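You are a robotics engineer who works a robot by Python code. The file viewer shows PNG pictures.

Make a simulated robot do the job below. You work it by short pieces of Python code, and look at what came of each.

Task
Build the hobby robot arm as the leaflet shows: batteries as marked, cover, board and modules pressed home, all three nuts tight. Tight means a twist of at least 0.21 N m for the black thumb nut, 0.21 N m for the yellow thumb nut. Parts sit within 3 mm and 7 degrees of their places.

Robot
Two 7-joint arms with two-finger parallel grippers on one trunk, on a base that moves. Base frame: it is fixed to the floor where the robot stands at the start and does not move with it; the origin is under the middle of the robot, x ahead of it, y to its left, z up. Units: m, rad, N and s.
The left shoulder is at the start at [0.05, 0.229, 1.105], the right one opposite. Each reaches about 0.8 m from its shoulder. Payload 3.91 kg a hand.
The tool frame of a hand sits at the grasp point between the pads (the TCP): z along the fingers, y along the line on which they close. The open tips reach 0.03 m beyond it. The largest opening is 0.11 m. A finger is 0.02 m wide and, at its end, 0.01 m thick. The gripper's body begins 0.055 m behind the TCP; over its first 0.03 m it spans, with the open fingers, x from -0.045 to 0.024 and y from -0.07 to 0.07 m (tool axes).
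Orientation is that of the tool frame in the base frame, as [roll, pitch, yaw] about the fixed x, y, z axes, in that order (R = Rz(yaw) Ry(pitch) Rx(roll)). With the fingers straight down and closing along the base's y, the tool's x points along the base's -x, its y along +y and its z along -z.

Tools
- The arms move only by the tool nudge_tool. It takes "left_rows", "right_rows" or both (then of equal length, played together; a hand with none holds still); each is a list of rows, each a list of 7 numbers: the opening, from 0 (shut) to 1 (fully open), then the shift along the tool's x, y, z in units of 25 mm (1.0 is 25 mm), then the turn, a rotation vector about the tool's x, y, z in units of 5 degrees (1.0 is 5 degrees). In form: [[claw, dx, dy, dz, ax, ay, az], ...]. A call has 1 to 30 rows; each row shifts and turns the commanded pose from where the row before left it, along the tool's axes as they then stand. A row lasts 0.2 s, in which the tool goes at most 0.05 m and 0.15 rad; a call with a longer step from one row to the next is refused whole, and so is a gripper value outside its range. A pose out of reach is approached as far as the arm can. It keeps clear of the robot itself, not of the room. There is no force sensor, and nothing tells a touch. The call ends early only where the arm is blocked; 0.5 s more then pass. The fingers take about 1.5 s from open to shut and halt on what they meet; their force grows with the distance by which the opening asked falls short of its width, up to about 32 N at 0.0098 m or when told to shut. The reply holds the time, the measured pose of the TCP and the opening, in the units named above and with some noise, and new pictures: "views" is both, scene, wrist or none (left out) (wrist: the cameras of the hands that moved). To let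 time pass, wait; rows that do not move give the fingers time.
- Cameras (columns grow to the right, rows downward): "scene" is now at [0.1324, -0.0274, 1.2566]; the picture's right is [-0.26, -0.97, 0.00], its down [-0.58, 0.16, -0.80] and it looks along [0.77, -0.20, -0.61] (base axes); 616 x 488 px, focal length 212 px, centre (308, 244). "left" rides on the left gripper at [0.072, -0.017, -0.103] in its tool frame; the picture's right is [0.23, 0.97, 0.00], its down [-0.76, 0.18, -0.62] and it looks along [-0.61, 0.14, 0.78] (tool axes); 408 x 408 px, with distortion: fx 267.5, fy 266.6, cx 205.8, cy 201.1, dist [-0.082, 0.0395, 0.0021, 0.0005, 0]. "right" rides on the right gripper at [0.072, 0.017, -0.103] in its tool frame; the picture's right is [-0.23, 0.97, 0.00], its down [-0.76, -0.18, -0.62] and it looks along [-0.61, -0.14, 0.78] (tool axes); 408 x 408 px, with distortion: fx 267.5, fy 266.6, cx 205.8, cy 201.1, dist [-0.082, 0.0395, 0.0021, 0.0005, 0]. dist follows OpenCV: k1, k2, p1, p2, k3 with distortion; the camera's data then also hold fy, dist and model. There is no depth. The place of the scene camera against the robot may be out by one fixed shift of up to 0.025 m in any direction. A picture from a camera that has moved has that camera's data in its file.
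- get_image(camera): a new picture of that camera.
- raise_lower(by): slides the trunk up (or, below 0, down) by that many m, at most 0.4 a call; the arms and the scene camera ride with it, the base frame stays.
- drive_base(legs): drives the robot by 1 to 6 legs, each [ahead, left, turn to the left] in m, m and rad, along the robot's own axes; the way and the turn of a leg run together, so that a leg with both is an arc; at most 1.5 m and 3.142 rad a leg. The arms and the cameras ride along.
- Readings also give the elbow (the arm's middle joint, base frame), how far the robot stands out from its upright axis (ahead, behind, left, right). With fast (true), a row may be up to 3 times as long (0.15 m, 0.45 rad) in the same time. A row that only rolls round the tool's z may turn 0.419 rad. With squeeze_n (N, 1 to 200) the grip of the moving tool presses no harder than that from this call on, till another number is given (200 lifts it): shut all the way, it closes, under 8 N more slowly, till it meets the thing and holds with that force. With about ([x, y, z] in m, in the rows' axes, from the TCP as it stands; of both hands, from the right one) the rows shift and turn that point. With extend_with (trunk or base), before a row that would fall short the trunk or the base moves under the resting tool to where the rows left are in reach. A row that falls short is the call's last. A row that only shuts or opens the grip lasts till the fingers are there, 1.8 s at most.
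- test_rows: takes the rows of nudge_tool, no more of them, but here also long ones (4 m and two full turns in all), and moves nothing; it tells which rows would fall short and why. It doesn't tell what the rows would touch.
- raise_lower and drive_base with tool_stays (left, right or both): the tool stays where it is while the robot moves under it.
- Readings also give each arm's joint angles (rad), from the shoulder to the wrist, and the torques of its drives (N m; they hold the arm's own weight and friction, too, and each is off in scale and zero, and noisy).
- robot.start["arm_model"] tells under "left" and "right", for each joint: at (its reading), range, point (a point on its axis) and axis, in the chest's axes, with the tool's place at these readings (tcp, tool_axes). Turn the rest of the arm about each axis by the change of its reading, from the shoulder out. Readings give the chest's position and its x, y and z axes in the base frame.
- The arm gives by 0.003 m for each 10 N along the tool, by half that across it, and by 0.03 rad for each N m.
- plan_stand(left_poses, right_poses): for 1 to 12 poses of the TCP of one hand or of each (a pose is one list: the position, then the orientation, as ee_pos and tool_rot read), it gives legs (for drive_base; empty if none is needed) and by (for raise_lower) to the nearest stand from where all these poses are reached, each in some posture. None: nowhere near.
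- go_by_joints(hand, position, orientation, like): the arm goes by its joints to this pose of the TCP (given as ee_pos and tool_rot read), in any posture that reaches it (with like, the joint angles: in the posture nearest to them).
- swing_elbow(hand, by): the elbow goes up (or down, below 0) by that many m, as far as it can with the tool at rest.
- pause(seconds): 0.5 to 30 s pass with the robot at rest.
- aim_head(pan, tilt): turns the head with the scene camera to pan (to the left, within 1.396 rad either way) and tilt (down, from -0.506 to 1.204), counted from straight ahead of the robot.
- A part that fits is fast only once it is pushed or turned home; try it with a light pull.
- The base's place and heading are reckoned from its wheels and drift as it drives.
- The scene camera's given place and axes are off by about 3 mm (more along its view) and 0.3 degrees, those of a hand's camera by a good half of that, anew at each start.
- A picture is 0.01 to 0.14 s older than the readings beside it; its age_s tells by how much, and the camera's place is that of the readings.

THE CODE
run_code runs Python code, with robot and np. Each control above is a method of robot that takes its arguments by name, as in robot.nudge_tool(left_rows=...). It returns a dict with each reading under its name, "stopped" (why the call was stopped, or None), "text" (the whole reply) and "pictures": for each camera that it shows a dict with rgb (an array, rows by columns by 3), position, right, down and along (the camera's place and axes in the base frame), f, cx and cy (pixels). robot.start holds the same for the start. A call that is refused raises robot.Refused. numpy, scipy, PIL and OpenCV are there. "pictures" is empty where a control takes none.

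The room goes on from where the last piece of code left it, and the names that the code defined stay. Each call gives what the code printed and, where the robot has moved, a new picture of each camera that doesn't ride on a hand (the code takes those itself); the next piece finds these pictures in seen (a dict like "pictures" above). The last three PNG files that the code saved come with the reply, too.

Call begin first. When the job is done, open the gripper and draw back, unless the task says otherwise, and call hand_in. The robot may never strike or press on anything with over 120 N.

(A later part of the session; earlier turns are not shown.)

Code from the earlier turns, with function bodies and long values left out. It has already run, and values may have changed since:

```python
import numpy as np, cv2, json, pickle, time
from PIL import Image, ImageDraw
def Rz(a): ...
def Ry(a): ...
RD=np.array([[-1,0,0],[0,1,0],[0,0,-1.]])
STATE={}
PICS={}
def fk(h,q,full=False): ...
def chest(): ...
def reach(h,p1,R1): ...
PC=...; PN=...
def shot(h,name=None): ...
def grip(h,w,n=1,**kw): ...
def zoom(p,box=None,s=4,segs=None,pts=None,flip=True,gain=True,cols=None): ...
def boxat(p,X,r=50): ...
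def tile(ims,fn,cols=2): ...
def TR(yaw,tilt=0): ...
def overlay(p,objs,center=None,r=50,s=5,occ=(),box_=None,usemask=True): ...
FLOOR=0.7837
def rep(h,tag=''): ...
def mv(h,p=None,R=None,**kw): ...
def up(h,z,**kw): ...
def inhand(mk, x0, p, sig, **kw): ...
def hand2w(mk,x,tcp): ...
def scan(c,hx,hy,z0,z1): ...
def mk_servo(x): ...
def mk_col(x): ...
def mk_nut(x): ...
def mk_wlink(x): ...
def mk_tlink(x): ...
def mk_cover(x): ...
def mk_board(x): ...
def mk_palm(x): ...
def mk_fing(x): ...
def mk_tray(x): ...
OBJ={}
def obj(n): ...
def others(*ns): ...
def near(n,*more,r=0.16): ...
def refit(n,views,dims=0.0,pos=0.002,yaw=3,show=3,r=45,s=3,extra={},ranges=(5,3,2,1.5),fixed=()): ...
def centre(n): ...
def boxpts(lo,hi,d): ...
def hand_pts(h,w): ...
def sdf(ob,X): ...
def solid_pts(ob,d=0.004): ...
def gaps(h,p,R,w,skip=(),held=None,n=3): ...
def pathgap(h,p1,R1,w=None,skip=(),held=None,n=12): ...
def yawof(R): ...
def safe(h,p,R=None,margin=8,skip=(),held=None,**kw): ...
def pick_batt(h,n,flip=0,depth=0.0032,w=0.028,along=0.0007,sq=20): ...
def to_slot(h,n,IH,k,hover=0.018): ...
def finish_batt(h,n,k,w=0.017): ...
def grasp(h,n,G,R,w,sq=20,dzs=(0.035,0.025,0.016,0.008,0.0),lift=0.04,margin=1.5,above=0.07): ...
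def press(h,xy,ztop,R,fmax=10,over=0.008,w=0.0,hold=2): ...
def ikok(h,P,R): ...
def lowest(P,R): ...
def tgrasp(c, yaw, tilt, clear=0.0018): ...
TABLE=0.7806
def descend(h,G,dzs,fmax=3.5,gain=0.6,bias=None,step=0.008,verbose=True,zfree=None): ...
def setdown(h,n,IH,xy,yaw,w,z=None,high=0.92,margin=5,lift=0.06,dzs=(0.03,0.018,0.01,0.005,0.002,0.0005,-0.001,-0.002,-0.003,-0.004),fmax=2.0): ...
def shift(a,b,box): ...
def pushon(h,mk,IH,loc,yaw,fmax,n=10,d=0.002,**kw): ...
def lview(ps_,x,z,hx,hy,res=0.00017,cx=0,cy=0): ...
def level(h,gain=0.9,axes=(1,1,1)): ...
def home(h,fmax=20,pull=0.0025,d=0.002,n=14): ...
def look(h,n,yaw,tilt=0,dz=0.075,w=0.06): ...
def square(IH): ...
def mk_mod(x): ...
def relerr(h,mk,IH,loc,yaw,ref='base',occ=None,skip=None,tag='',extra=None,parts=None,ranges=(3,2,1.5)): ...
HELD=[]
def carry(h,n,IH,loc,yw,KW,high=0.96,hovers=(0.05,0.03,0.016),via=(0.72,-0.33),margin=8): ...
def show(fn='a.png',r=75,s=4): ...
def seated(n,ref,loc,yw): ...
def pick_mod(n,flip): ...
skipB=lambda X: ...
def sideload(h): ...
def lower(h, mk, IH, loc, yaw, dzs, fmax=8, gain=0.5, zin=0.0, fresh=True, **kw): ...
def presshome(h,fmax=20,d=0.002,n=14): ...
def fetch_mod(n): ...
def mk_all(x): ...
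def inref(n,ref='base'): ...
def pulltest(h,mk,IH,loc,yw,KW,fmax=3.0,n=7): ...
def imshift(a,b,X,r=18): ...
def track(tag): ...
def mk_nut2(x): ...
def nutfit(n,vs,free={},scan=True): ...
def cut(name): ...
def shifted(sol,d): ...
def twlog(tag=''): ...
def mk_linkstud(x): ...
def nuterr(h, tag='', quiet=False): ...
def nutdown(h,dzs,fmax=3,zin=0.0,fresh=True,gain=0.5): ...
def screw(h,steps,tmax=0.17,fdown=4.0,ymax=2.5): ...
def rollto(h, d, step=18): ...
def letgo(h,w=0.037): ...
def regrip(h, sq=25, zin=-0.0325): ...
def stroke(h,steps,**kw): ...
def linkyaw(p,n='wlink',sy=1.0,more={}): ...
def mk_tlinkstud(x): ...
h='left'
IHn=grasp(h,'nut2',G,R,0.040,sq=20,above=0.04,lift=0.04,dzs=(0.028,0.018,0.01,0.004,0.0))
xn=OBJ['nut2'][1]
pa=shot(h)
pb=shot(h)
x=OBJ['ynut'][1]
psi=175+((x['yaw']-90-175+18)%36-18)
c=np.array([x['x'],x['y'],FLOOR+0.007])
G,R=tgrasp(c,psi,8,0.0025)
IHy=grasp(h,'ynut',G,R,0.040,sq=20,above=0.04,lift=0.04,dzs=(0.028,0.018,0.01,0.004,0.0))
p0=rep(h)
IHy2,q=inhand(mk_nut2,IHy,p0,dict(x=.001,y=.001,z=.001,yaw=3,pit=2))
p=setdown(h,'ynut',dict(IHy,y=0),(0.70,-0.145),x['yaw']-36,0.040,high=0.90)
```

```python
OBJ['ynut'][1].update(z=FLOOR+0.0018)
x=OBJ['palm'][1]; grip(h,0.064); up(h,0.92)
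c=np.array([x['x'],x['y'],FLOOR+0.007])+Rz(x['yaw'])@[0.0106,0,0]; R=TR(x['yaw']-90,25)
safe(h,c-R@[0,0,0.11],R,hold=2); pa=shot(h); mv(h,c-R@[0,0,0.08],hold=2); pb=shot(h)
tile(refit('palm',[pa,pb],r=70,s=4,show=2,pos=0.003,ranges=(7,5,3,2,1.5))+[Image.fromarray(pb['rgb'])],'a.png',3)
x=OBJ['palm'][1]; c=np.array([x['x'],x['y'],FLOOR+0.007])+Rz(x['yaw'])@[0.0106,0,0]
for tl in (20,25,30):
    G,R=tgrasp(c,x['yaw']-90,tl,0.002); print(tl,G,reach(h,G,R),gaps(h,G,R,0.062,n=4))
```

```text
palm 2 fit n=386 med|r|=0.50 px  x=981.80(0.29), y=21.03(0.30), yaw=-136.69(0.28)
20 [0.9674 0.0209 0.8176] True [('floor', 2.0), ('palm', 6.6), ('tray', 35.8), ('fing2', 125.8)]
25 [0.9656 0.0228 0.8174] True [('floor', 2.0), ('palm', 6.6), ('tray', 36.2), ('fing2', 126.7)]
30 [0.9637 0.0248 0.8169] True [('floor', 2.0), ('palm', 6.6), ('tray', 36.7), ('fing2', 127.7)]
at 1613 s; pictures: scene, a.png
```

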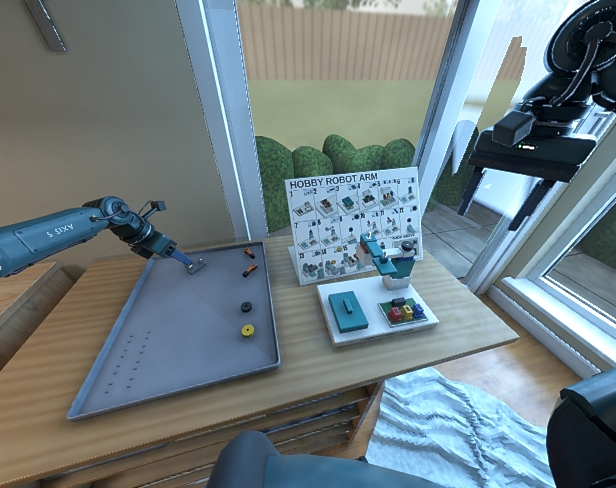

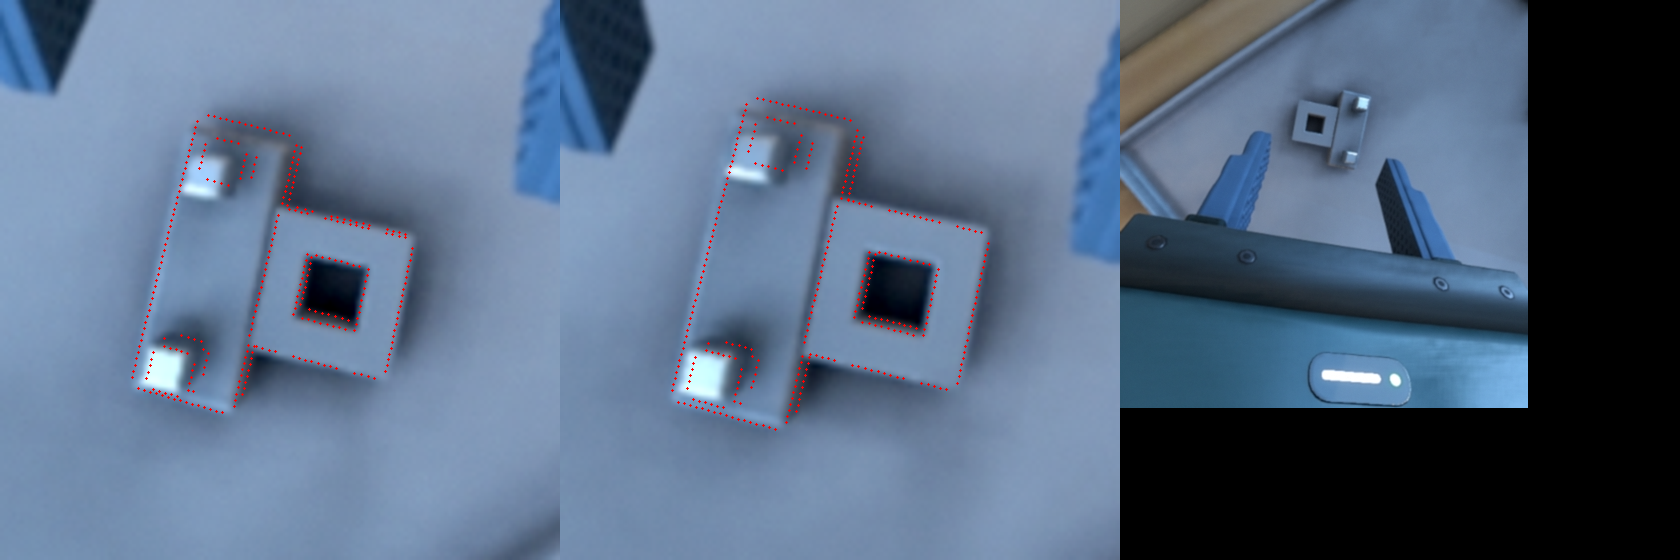

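```python
OBJ['palm'][1].update(gy=0.018,cw=0.052,gx=0.027,gh=0.027)
ims=refit('palm',[pa,pb],r=70,s=4,show=2,dims=0.001)
x=OBJ['palm'][1]; c=np.array([x['x'],x['y'],FLOOR+0.007])+Rz(x['yaw'])@[(x['c1']-x['hub']/2)/2,0,0]
G,R=tgrasp(c,x['yaw']-90,22,0.002); print(gaps(h,G,R,0.062,n=3))
IHp=grasp(h,'palm',G,R,0.062,sq=20,above=0.05,lift=0.04,dzs=(0.035,0.022,0.012,0.005,0.0))
p0=rep(h); palmviews=[pa,pb]
IHp2,q=inhand(mk_palm,IHp,p0,dict(x=.001,y=.001,z=.001,yaw=2,pit=2,rol=2))
tile(ims+[overlay(q,[mk_palm(IHp2)],r=70,s=4)],'a.png',3)
```

```text
palm 2 fit n=417 med|r|=0.19 px  x=981.93(0.29), y=20.98(0.30), yaw=-134.22(0.24), hub=28.02(0.18), hole=12.14(0.20), hh=13.77(0.85), c1=35.86(0.24), cw=53.65(0.37), ch=12.40(0.84), gx=26.92(0.23), gy=18.00(0.18), g=7.74(0.26), gh=27.47(0.90)
[('floor', 2.0), ('palm', 6.1), ('tray', 36.7)]
gaps [('floor', 2.0), ('palm', 6.1), ('tray', 36.7), ('fing2', 125.1)]
dz=35.0 off [1.8 1.2 1. ] lag 0.0 F [0. 0. 0.]
dz=22.0 off [ 1.3 -0.3  1.3] lag 0.9 F [ 0.8  0.3 -0.7]
dz=12.0 off [-0.2 -1.   0.6] lag 0.5 F [ 0.5  0.7 -0.2]
dz=5.0 off [-0.8  0.6  0.2] lag 0.1 F [0.3 0.8 0.1]
dz=0.0 off [ 0.1 -0.3 -0.6] lag -0.8 F [ 1.2  0.1 -1.4]
closed 0.0492
expected in hand [  2.8 -11.3 -34.7] [-22.1   0.2  90. ]
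 left tcp [966.4  21.8 858.3] err [1.2 1.5 2.5] rot [-0.11  0.13 -0.06] open 49.2 F [0.4 0.4 0.4]
fit n=224 med|r|=0.33 px  x=2.68(0.25), y=-10.70(0.13), z=-35.07(0.37), yaw=90.38(0.30), pit=-0.14(0.48), rol=-21.99(0.53)
at 1621 s; pictures: scene, a.png
```

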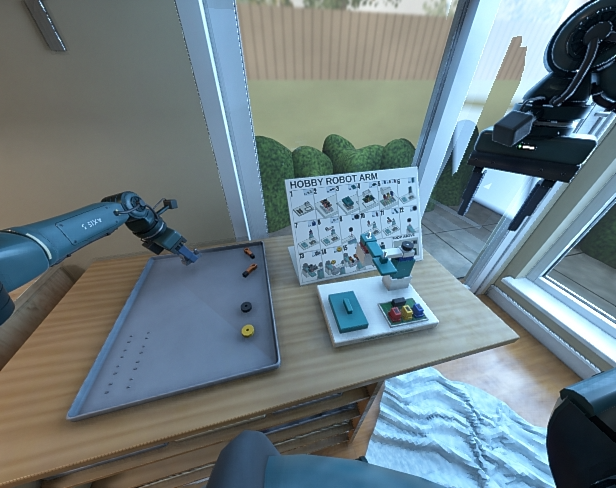

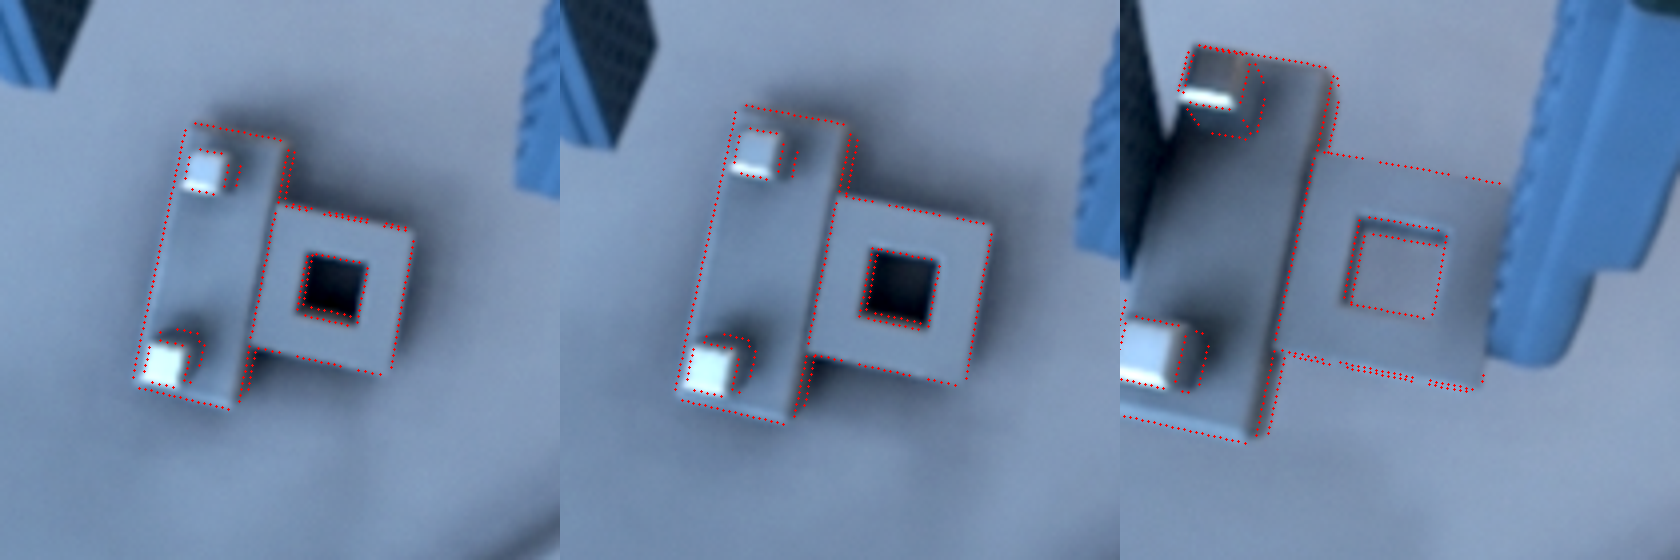

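```python
p=setdown(h,'palm',dict(IHp2,yaw=90,pit=0),(0.745,-0.045),-135,0.062,high=0.91)
ims=refit('palm',[p],r=70,s=4,show=1)
x=OBJ['fing2'][1]; grip(h,0.03); up(h,0.92)
c=np.array([x['x'],x['y'],FLOOR+0.007])+Rz(x['yaw'])@[0.015,0,0]; R=TR(x['yaw'],10)
safe(h,c-R@[0,0,0.10],R,hold=2); pa=shot(h); mv(h,c-R@[0,0,0.07],hold=2); pb=shot(h)
ims+=refit('fing2',[pa,pb],r=55,s=5,show=2,pos=0.003,ranges=(7,5,3,2,1.5))
tile(ims+[Image.fromarray(pb['rgb'])],'a.png',4)
```

```text
gaps [('floor', -0.0), ('ynut', 46.6), ('nut2', 51.0), ('tray', 55.9)]
dz=30.0 off [2.  1.  0.2] lag 0.0 F [0. 0. 0.]
dz=18.0 off [1.3 0.4 0.7] lag 0.5 F [-0.6  1.3  1.2]
dz=10.0 off [0.4 0.3 1.3] lag 1.2 F [ 0.9  0.4 -0.9]
dz=5.0 off [-0.4  0.2 -0.5] lag -0.4 F [-0.4  1.5  1. ]
dz=2.0 off [-0.1  0.2 -0.4] lag -0.3 F [0.2 0.4 0.7]
dz=0.5 off [0.1 0.2 1.2] lag 1.5 F [ 0.7  0.  -0.6]
dz=-1.0 off [0.  0.3 1.7] lag 2.0 F [-0.2  0.9 -1.1]
dz=-2.0 off [-0.   0.4  2.6] lag 2.9 F [-0.5  2.5 -2.8]
CONTACT
set down at [ 0.745  -0.0447  0.7843]
palm 1 fit n=200 med|r|=0.19 px  x=745.02(0.41), y=-46.11(0.40), yaw=-135.01(0.31)
fing2 2 fit n=279 med|r|=0.28 px  x=921.62(0.30), y=-172.56(0.30), yaw=135.47(0.27)
at 1638 s; pictures: scene
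```

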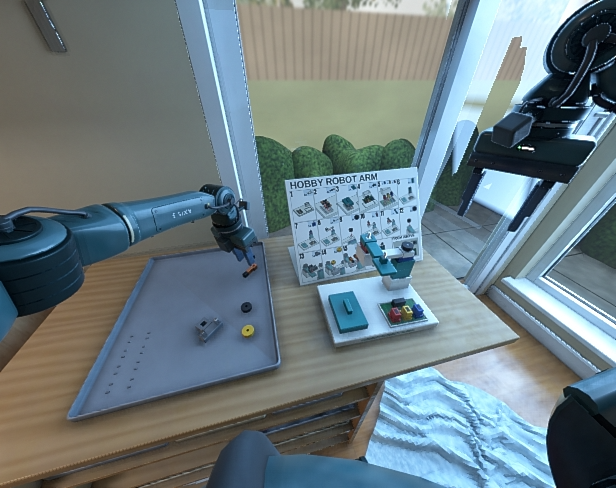

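```python
ims2=refit('fing2',[pa,pb],r=55,s=5,show=2,dims=0.0008)
tile(ims[:1]+ims2+[Image.fromarray(pb['rgb'])],'a.png',2)
```

```text
fing2 2 fit n=296 med|r|=0.22 px  x=921.66(0.32), y=-172.55(0.30), yaw=135.56(0.29), hub=15.58(0.19), hole=8.65(0.23), hh=12.37(0.69), t0=30.36(0.28), t1=45.78(0.36), bw=9.75(0.21), bh=12.48(0.63), tw=11.54(0.28), th=12.21(0.67)
at 1638 s; pictures: a.png
```

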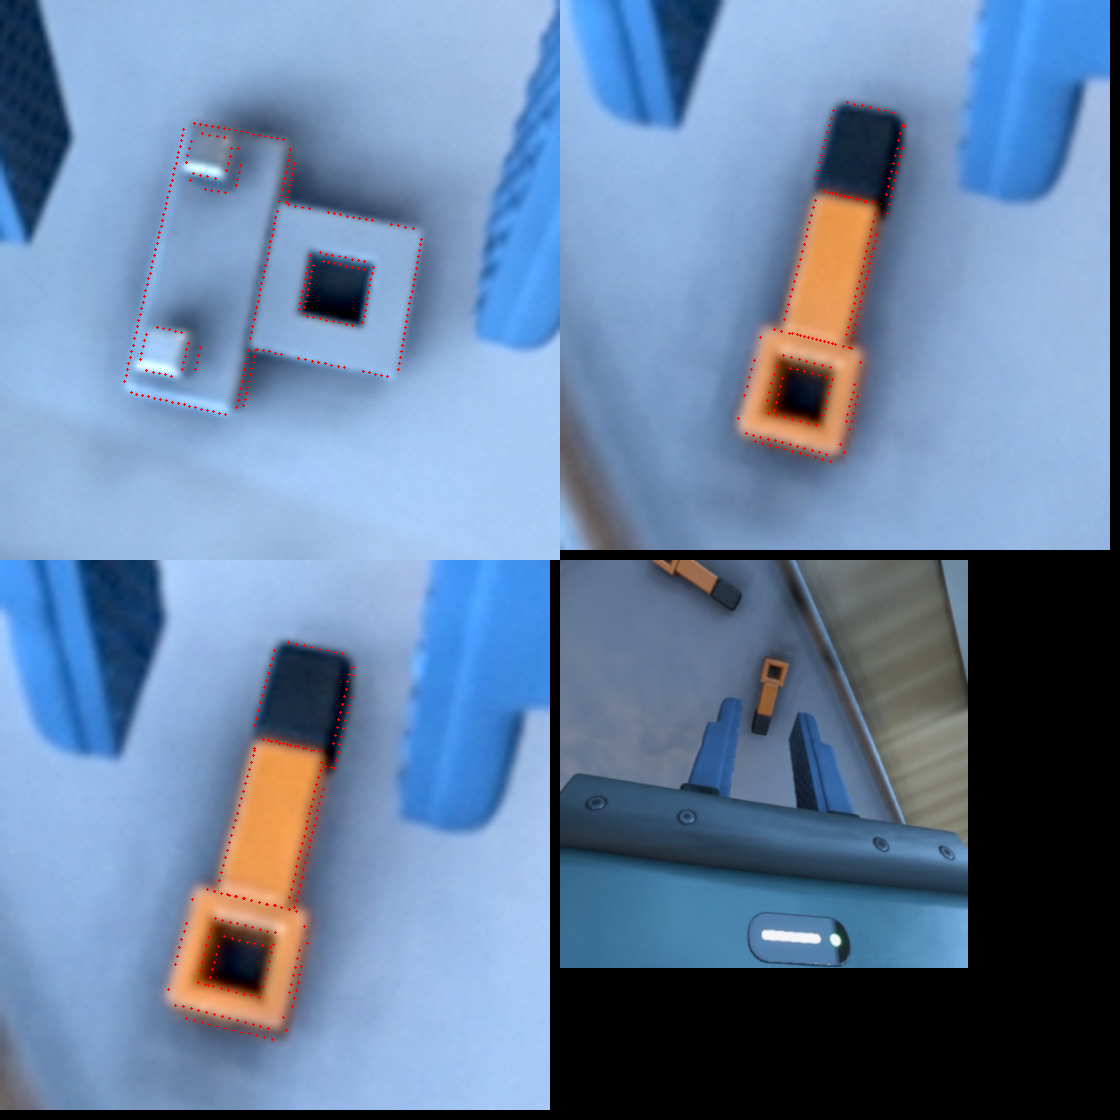

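```python
x=OBJ['fing2'][1]; OBJ['fing1'][1].update({k:x[k] for k in ('hub','hole','hh','t0','t1','bw','bh','tw','th')})
c=np.array([x['x'],x['y'],FLOOR+0.007])+Rz(x['yaw'])@[0.002,0,0]
G,R=tgrasp(c,x['yaw'],10,0.002); print(gaps(h,G,R,0.028,n=3),reach(h,G,R))
IHf=grasp(h,'fing2',G,R,0.028,sq=15,above=0.04,lift=0.04,dzs=(0.028,0.018,0.01,0.004,0.0))
p0=rep(h)
IHf2,q=inhand(mk_fing,IHf,p0,dict(x=.001,y=.001,z=.001,yaw=2,pit=2,rol=2))
c=hand2w(mk_fing,IHf2,p0['tcp'])[2]
tile([overlay(q,[mk_fing(IHf2)],r=55,s=5),zoom(p0,boxat(p0,c+[0,0,0.008],35),10)],'a.png',2)
```

```text
[('floor', 2.0), ('fing2', 6.2), ('tray', 13.5)] True
gaps [('floor', 2.0), ('fing2', 6.2), ('tray', 13.5), ('fing1', 24.1)]
dz=28.0 off [0.9 0.8 1.1] lag 0.0 F [0. 0. 0.]
dz=18.0 off [1.2 0.6 1.5] lag 1.0 F [ 0.5  0.4 -0.8]
dz=10.0 off [0.1 0.7 0.5] lag 0.4 F [-0.6  0.2 -0.7]
dz=4.0 off [-0.1 -0.4  0.5] lag 0.3 F [ 0.5 -0.5 -1.9]
dz=0.0 off [-0.  -0.1  0.2] lag 0.3 F [ 0.9 -0.1 -1.3]
closed 0.0149
expected in hand [ -0.6  -0.2 -34.3] [ -0.1 -10.3  -0.1]
 left tcp [ 916.9 -168.3  856.2] err [1.3 0.9 1.1] rot [-0.26 -0.08  0.1 ] open 14.9 F [-0.1  0.6  0.5]
fit n=80 med|r|=0.11 px  x=0.03(0.42), y=0.23(0.34), z=-34.18(0.66), yaw=-0.25(0.47), pit=-10.42(0.80), rol=-0.06(1.46)
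at 1645 s; pictures: scene, a.png
```

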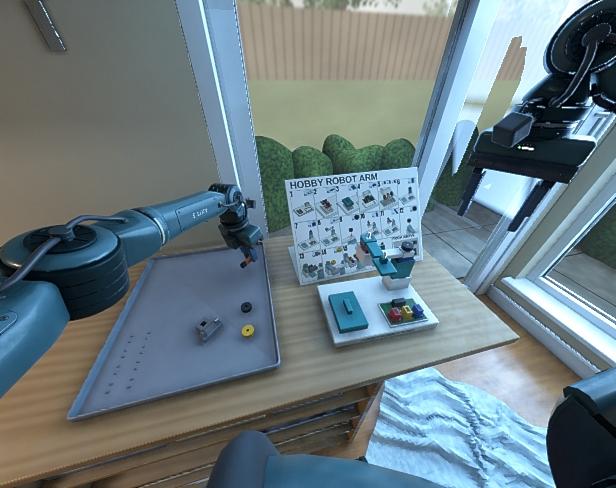

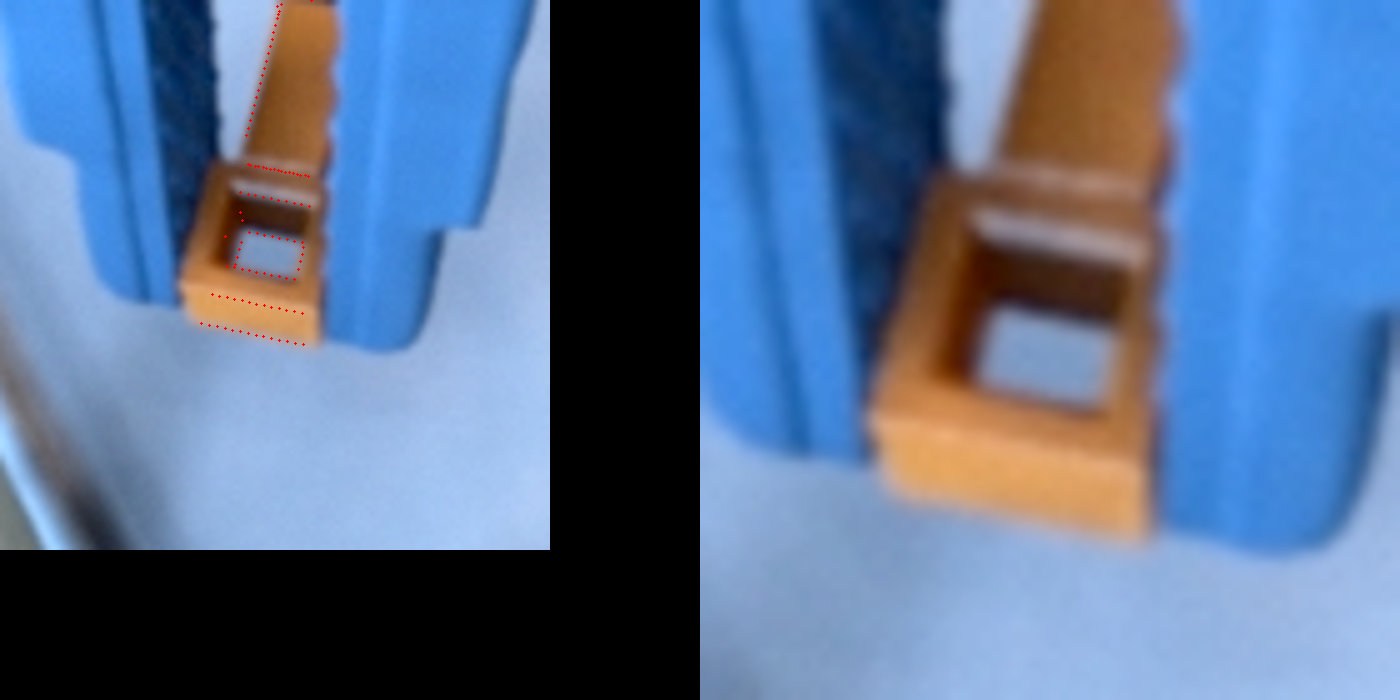

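```python
print(list(PICS)[:60])
HELD[:]=['fing2']; up(h,0.95)
# left tool pointing to -y, level; camera above
Rl=np.array([[0,1,0],[0,0,-1],[1,0,0]],float); Rl[:,1]=np.cross(Rl[:,2],Rl[:,0])
Rl=Rz(90)@Ry(65)@RD; print(Rl.round(2))
Pl=np.array([0.66,-0.10,1.08]); print(reach('left',Pl,Rl))
tip=Pl+Rl@[0,0,0.034]
Rr=Rz(-90)@Ry(70)@RD; print(Rr.round(2))
for yw,tl in [(-90,70),(90,70),(90,90),(-90,90),(-90,-70)]:
    Rr=TR(yw,tl); print(yw,tl,Rr[:,2].round(2),Rr[:,0].round(2),(Rr@[-0.61,-0.14,0.78]).round(2))
```

```text
['lf0', 'lf1', 'top0', 'top1', 'top2', 'mid0', 'mid1', 'mid2', 'bot0', 'bot1', 'bot2', 'b0', 'b1', 'b2', 'tr0', 'tr1', 'tr2', 'gapA', 'gapB', 'cR0', 'cR1', 'cR2', 'cR3', 'cR4', 'cR5', 'cR6', 'cR7', 'cR8', 'cR9', 'cL0', 'cL1', 'cL2', 'cL3', 'cL4', 'cL5', 'cL6', 'cL7', 'cL8', 'n0', 'B0', 'B1', 'B2', 'B3', 'B4', 'B5', 'B6', 'B7', 'B8', 'T0', 'T5', 'T6', 'T7', 'T8', 'T9', 'T11', 'T10', 'T2', 'T1', 'T3', 'T4']
[[-0.   -1.   -0.  ]
 [-0.42  0.   -0.91]
 [ 0.91  0.   -0.42]]
True
[[-0.    1.   -0.  ]
 [ 0.34  0.    0.94]
 [ 0.94  0.   -0.34]]
-90 70 [-0.    0.94 -0.34] [-0.    0.34  0.94] [-0.14  0.52 -0.84]
90 70 [-0.   -0.94 -0.34] [-0.   -0.34  0.94] [ 0.14 -0.52 -0.84]
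90 90 [-0. -1. -0.] [-0. -0.  1.] [ 0.14 -0.78 -0.61]
-90 90 [-0.  1. -0.] [-0.  0.  1.] [-0.14  0.78 -0.61]
-90 -70 [ 0.   -0.94 -0.34] [-0.    0.34 -0.94] [-0.14 -0.94  0.31]
at 1646 s; pictures: scene
```

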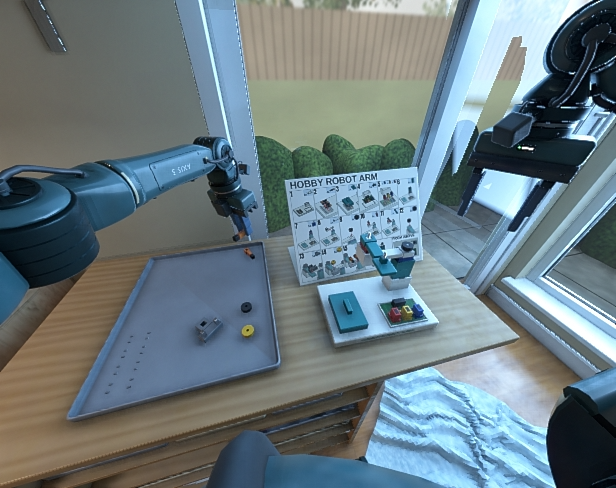

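```python
tile([Image.fromarray(PICS[k]['rgb']).resize((612,612),Image.LANCZOS) for k in ('bot0','bot1','bot2','b0','b1','b2')],'a.png',3)
print(PC,PN)
for k in ('bot0','bot1','bot2'): print(PICS[k]['position'],PICS[k]['along'])
```

```text
[ 0.8921 -0.5025  0.9168] [-0.867  -0.0081  0.4983]
[ 0.6839 -0.3677  0.9433] [ 0.9487 -0.1409 -0.2832]
[ 0.6847 -0.4985  0.9424] [ 0.9482 -0.1383 -0.286 ]
[ 0.6822 -0.632   0.9421] [ 0.9478 -0.1406 -0.2861]
at 1646 s; pictures: a.png
```

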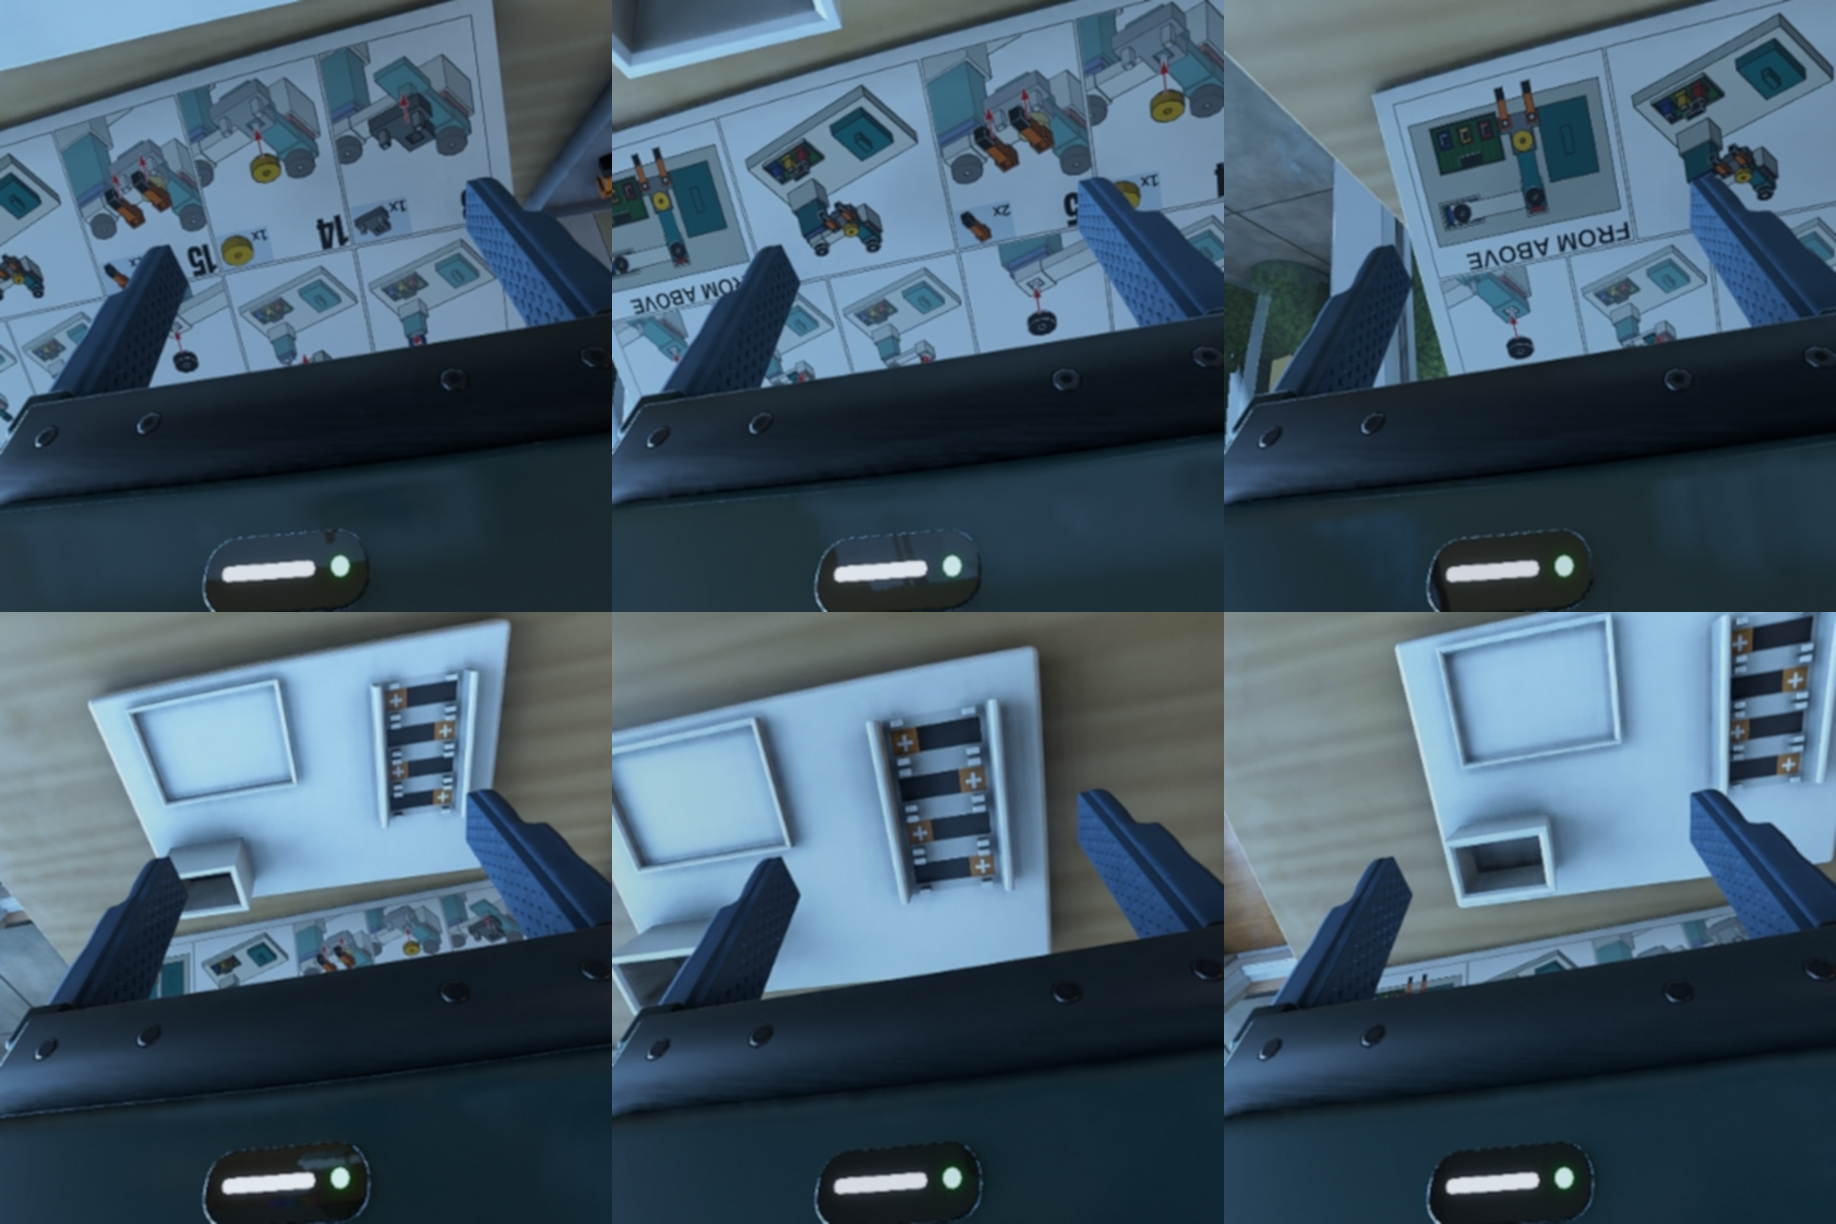

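```python
HELD[:]=[]
p=setdown(h,'fing2',dict(IHf2,y=0,yaw=0,rol=0),(0.775,-0.272),165,0.028,z=TABLE,high=0.92)
ims=refit('fing2',[p],r=55,s=5,show=1)
up(h,0.95); safe(h,[0.76,0.10,0.99],TR(120)); 
h='right'; x=OBJ['fing1'][1]; grip(h,0.03)
c=np.array([x['x'],x['y'],FLOOR+0.007])+Rz(x['yaw'])@[0.002,0,0]
for tl in (30,35,40,45):
    G,R=tgrasp(c,x['yaw'],tl,0.002); print(tl,G,ikok(h,G,R),gaps(h,G,R,0.028,n=4))
for yw,tl in [(x['yaw']+360,20),(x['yaw']+360,30),(x['yaw']+360,40),(x['yaw']+270,25),(x['yaw']+270,35),(x['yaw']+270,45)]:
    G,R=tgrasp(c+(Rz(x['yaw'])@[0.017,0,0] if yw<180 else 0),yw,tl,0.002); print('L',yw,tl,G,ikok('left',G,R)[0],gaps('left',G,R,0.028 if yw>180 else 0.066,n=4))
tile(ims,'a.png')
```

```text
gaps [('floor', -3.1), ('tray', 27.4), ('leaflet', 30.7), ('base', 35.8)]
dz=30.0 off [1.  1.7 1.5] lag 0.0 F [0. 0. 0.]
dz=18.0 off [1.4 0.8 1.6] lag 0.7 F [ 1.3 -0.9 -1.6]
dz=10.0 off [ 0.4 -0.4 -0.6] lag -1.2 F [-0.1  0.8  1.4]
dz=5.0 off [0.2 1.  0.1] lag -0.3 F [ 1.  -0.5 -1.8]
dz=2.0 off [0.8 1.2 0.5] lag 0.2 F [ 1.  -0.9 -2.2]
dz=0.5 off [-1.1 -0.7  0.9] lag 0.7 F [-0.2 -0.6 -0.1]
dz=-1.0 off [-1.  -0.1  0.7] lag 0.4 F [ 0.9 -1.  -1.9]
dz=-2.0 off [-1.3  0.2  1.2] lag 0.9 F [ 0.2 -0.3 -0.2]
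dz=-3.0 off [-0.1  0.2  2. ] lag 1.7 F [-0.5 -0.8 -2.6]
CONTACT
set down at [ 0.775  -0.2718  0.7796]
fing2 1 fit n=131 med|r|=0.30 px  x=775.15(0.43), y=-272.76(0.43), yaw=164.37(0.42)
30 [ 0.9954 -0.1618  0.8169] (False, array([ 1.3467, -0.2888, -1.6237,  0.1303, -1.598 ,  0.7664, -0.0369])) [('floor', 2.0), ('fing1', 6.2), ('tray', 16.5), ('nut2', 128.2)]
35 [ 0.9929 -0.163   0.8163] (False, array([ 1.331 , -0.2845, -1.6102,  0.1308, -1.6057,  0.6996, -0.0472])) [('floor', 2.0), ('fing1', 6.2), ('tray', 17.4), ('nut2', 119.1)]
40 [ 0.9904 -0.1643  0.8153] (False, array([ 1.3145, -0.2796, -1.6225,  0.1314, -1.5842,  0.6242, -0.0615])) [('floor', 2.0), ('fing1', 6.2), ('tray', 18.1), ('nut2', 108.9)]
45 [ 0.9879 -0.1655  0.8142] (True, array([ 1.3678, -0.1342, -1.9322,  0.4466, -1.5424,  0.4716,  0.2527])) [('floor', 2.0), ('fing1', 6.2), ('tray', 16.6), ('nut2', 97.7)]
L 206.36114945792974 20 [ 1.0002 -0.1594  0.8176] False [('floor', 2.0), ('fing1', 6.2), ('tray', 15.3), ('nut2', 143.1)]
L 206.36114945792974 30 [ 0.9954 -0.1618  0.8169] False [('floor', 2.0), ('fing1', 6.2), ('tray', 16.5), ('nut2', 128.2)]
L 206.36114945792974 40 [ 0.9904 -0.1643  0.8153] False [('floor', 2.0), ('fing1', 6.2), ('tray', 18.1), ('nut2', 108.9)]
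L 116.36114945792974 25 [ 0.9882 -0.1515  0.8174] False [('floor', 2.0), ('fing1', 6.2), ('tray', 7.7), ('nut2', 123.2)]
L 116.36114945792974 35 [ 0.9858 -0.1466  0.8163] False [('floor', 2.0), ('fing1', 6.2), ('tray', 8.5), ('nut2', 116.3)]
L 116.36114945792974 45 [ 0.9833 -0.1416  0.8142] False [('floor', 2.0), ('fing1', 6.2), ('tray', 9.8), ('nut2', 111.0)]
at 1663 s; pictures: scene, a.png
```

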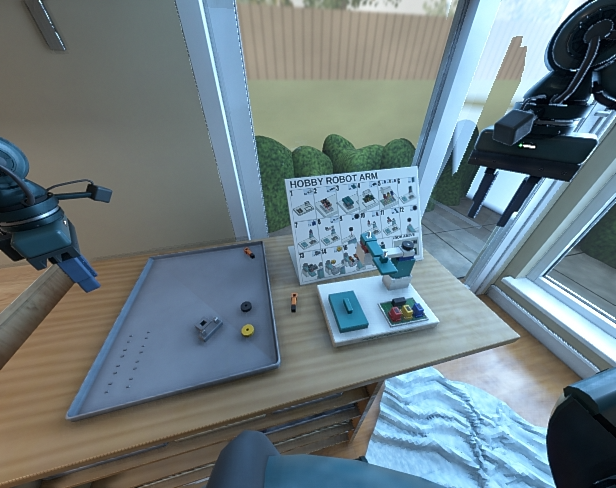

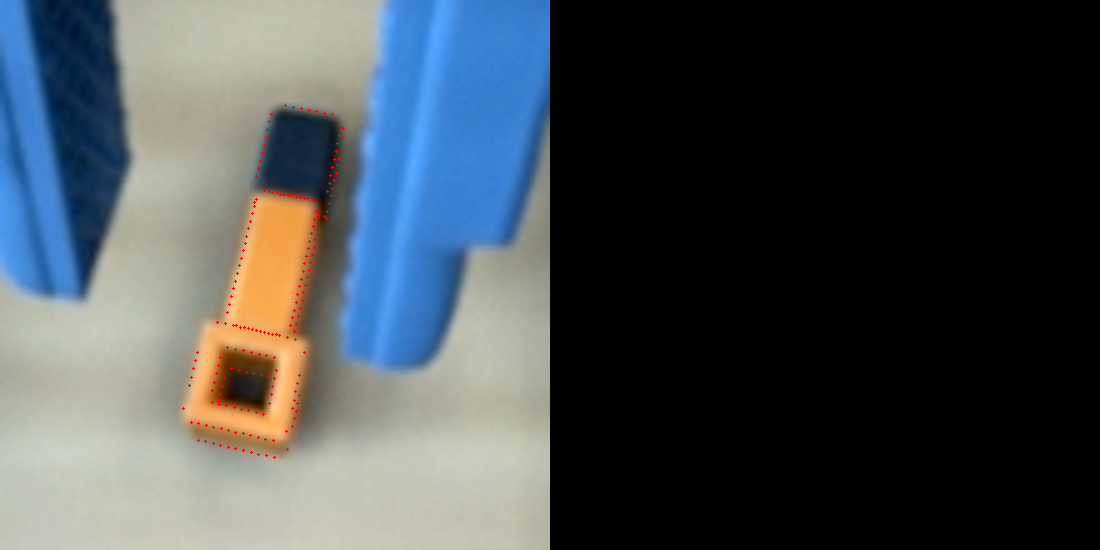

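```python
x=OBJ['fing1'][1]
for off in (0.038,0.020):
  c=np.array([x['x'],x['y'],FLOOR+0.007])+Rz(x['yaw'])@[off,0,0]
  for hh in ('left','right'):
    for tl in (15,20,25,30,35,40,45):
        G,R=tgrasp(c,x['yaw'],tl,0.002); ok,q=ikok(hh,G,R)
        if ok: print(off,hh,tl,G,q.round(2),gaps(hh,G,R,0.026,n=5)); break
```

```text
0.038 left 40 [ 0.9582 -0.1803  0.8153] [ 1.4  -0.34 -2.22  0.3  -1.77  1.    1.39] [('leaflet', -32.5), ('floor', 2.0), ('tray', 3.7), ('fing1', 7.2), ('nut2', 83.4)]
0.038 right 30 [ 0.9631 -0.1778  0.8169] [ 1.43 -0.19 -2.03  0.36 -1.26  0.77  0.1 ] [('floor', 2.0), ('tray', 5.3), ('fing1', 7.2), ('nut2', 98.9), ('fing2', 139.9)]
0.02 right 35 [ 0.9768 -0.171   0.8163] [ 1.38 -0.24 -1.98  0.23 -1.27  0.7   0.01] [('floor', 2.0), ('fing1', 7.0), ('tray', 12.3), ('nut2', 105.2), ('fing2', 144.3)]
at 1663 s; pictures: none, as the robot has not moved
```

```python
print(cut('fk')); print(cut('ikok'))
open('lib25.py','w').write('''
BUILD=['col','bservo','wlink','nut1','rservo','tlink']
def armpts(h,q=None):
    c,Rc=chest(); P,R,pts,axs=fk(h,STATE[h+'_joint angles'] if q is None else q,True); W=[c+Rc@p for p in pts]; tcp=c+Rc@P
    return W,tcp
def armgap(h,q=None):
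    W,tcp=armpts(h,q); sh,el,wr=W[1],W[3],W[5]; fl=wr+(tcp-wr)*0.45
    X=[];r=[]
    for a,b,ra,rb in((sh,el,0.065,0.065),(el,wr,0.06,0.05),(wr,fl,0.055,0.05)):
        for t in np.linspace(0,1,15): X.append(a+(b-a)*t); r.append(ra+(rb-ra)*t)
    X=np.array(X); r=np.array(r); o={k:float((sdf(obj(k),X)-r).min()) for k in BUILD}
    d=(X-PC)@PN; dy=np.maximum(0,np.maximum(X[:,1]+0.30,-0.72-X[:,1])); dz=np.maximum(0,X[:,2]-1.05)
    o['leaflet']=float((np.sqrt(np.maximum(d,0)**2+dy**2+dz**2)-r).min())
    k=sorted(o,key=o.get)[:2]; return [(a,round(o[a]*1000)) for a in k],el.round(3),wr.round(3)
'''); exec(open('lib25.py').read())
h='right'; print(armgap(h),STATE['right_elbow'])
safe(h,[0.62,-0.36,1.12],TR(-110)); print(armgap(h))
safe(h,[0.72,-0.22,1.05],TR(-153,10)); print(armgap(h))
safe(h,[0.80,-0.19,0.97],TR(-153,22)); print(armgap(h))
```

```text
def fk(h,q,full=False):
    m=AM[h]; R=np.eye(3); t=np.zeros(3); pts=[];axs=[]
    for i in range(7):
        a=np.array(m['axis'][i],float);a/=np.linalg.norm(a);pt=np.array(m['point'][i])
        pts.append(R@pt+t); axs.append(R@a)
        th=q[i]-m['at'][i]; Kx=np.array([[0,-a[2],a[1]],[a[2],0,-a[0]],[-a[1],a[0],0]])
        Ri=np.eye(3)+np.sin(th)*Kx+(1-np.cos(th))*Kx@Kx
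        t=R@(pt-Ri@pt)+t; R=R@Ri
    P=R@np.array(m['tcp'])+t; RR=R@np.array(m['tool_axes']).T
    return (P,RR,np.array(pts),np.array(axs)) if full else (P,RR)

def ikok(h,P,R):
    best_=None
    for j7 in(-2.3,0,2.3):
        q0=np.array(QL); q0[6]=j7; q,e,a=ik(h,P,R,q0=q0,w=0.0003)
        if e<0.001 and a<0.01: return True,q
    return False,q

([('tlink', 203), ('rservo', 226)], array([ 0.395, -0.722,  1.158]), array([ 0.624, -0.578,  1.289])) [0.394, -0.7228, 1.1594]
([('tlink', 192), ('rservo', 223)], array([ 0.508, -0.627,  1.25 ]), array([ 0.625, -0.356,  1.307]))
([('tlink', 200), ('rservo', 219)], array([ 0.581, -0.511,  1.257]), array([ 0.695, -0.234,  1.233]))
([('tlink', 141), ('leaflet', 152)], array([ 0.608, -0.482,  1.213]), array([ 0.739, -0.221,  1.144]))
at 1669 s; pictures: scene
```

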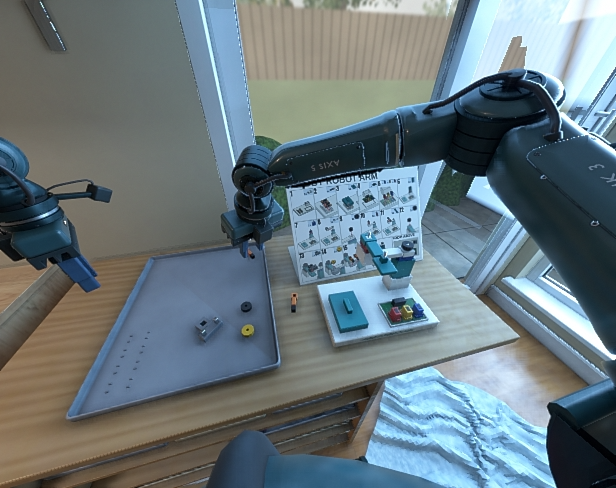

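```python
x=OBJ['fing1'][1]; c=np.array([x['x'],x['y'],FLOOR+0.007])+Rz(x['yaw'])@[0.02,0,0]; R=TR(x['yaw'],40)
safe(h,[0.87,-0.19,0.92],TR(-153,34)); print(armgap(h))
safe(h,c-R@[0,0,0.10]+[0,0,0.015],R,hold=2); pa=shot(h); print(armgap(h))
mv(h,c-R@[0,0,0.065]+[0,0,0.015],hold=2); pb=shot(h); print(armgap(h))
ims=refit('fing1',[pa,pb],r=55,s=5,show=2,pos=0.003,ranges=(7,5,3,2,1.5))
tile(ims+[Image.fromarray(pb['rgb'])],'a.png',3)
x=OBJ['fing1'][1]; c=np.array([x['x'],x['y'],FLOOR+0.007])+Rz(x['yaw'])@[0.0185,0,0]
G,R=tgrasp(c,x['yaw'],40,0.0015); print(G,reach(h,G,R),gaps(h,G,R,0.026,n=4))
```

```text
([('leaflet', 82), ('tlink', 89)], array([ 0.622, -0.476,  1.169]), array([ 0.778, -0.238,  1.074]))
Traceback (most recent call last):
  File "code179", line 3, in <module>
    safe(h,c-R@[0,0,0.10]+[0,0,0.015],R,hold=2); pa=shot(h); print(armgap(h))
    ~~~~^^^^^^^^^^^^^^^^^^^^^^^^^^^^^^^^^^^^^^^
RuntimeError: too close ('leaflet', -12.5)
at 1670 s; pictures: scene
```

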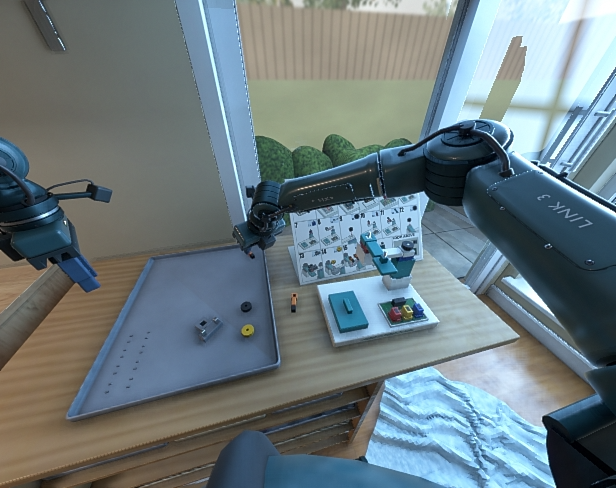

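```python
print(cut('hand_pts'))
def ray(p,uv):
    d=np.array(p['along'])+np.array(p['right'])*(uv[0]-p['cx'])/p['f']+np.array(p['down'])*(uv[1]-p['cy'])/p['f']; return np.array(p['position']),d/np.linalg.norm(d)
ps=seen['scene']
for uv in [(286,179),(300,282),(417,167),(423,259)]:
    o,d=ray(ps,uv); print(uv,o+d*((PC-o)@PN)/(d@PN))
for uv in [(289,247),(299,284)]:
    o,d=ray(ps,uv); print('foot',uv,o+d*(TABLE-o[2])/d[2])
pb_=PICS['bot0']
for uv in [(492/1.5,2/1.5),(508/1.5,190/1.5)]:
    o,d=ray(pb_,uv); print('wrist view',o+d*((PC-o)@PN)/(d@PN))
X=G+hand_pts(h,0.026)@R.T if False else None
```

```text
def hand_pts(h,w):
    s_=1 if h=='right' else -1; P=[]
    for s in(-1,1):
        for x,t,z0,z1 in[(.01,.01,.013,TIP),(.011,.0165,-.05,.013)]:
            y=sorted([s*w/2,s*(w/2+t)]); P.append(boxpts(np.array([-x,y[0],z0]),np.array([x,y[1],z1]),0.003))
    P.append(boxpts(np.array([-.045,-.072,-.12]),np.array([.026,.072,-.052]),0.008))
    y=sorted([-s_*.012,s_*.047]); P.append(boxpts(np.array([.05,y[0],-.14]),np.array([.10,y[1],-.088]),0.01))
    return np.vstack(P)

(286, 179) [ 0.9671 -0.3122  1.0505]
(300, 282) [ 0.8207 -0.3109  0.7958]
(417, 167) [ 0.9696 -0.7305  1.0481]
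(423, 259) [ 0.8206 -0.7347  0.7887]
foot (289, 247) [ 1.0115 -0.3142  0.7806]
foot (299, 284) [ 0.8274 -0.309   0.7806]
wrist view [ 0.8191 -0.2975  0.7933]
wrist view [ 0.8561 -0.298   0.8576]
at 1670 s; pictures: none, as the robot has not moved
```

```python
x=OBJ['fing1'][1]; c=np.array([x['x'],x['y'],FLOOR+0.007])+Rz(x['yaw'])@[0.037,0,0]
G,R=tgrasp(c,-168,36,0.0015); print(G,reach(h,G,R),gaps(h,G,R,0.03,n=4),'min y',(G+hand_pts(h,0.03)@R.T)[:,1].min())
safe(h,G+[-0.03,0.005,0.075],R,hold=2); pa=shot(h); print(armgap(h))
mv(h,G+[-0.005,0.003,0.045],hold=2); pb=shot(h); print(armgap(h))
ims=refit('fing1',[pa,pb],r=55,s=5,show=2,pos=0.003,ranges=(7,5,3,2,1.5))
tile(ims+[Image.fromarray(pb['rgb'])],'a.png',3)
```

```text
[ 0.9599 -0.1744  0.8156] True [('floor', 1.5), ('tray', 5.0), ('fing1', 7.2), ('nut2', 100.4)] min y -0.2670568959770968
([('leaflet', 76), ('tlink', 78)], array([ 0.63 , -0.402,  1.13 ]), array([ 0.824, -0.191,  1.039]))
([('tlink', 55), ('leaflet', 66)], array([ 0.628, -0.378,  1.095]), array([ 0.849, -0.193,  1.011]))
fing1 2 fit n=230 med|r|=0.29 px  x=1010.49(0.31), y=-153.56(0.31), yaw=-153.75(0.32)
at 1672 s; pictures: scene, a.png
```

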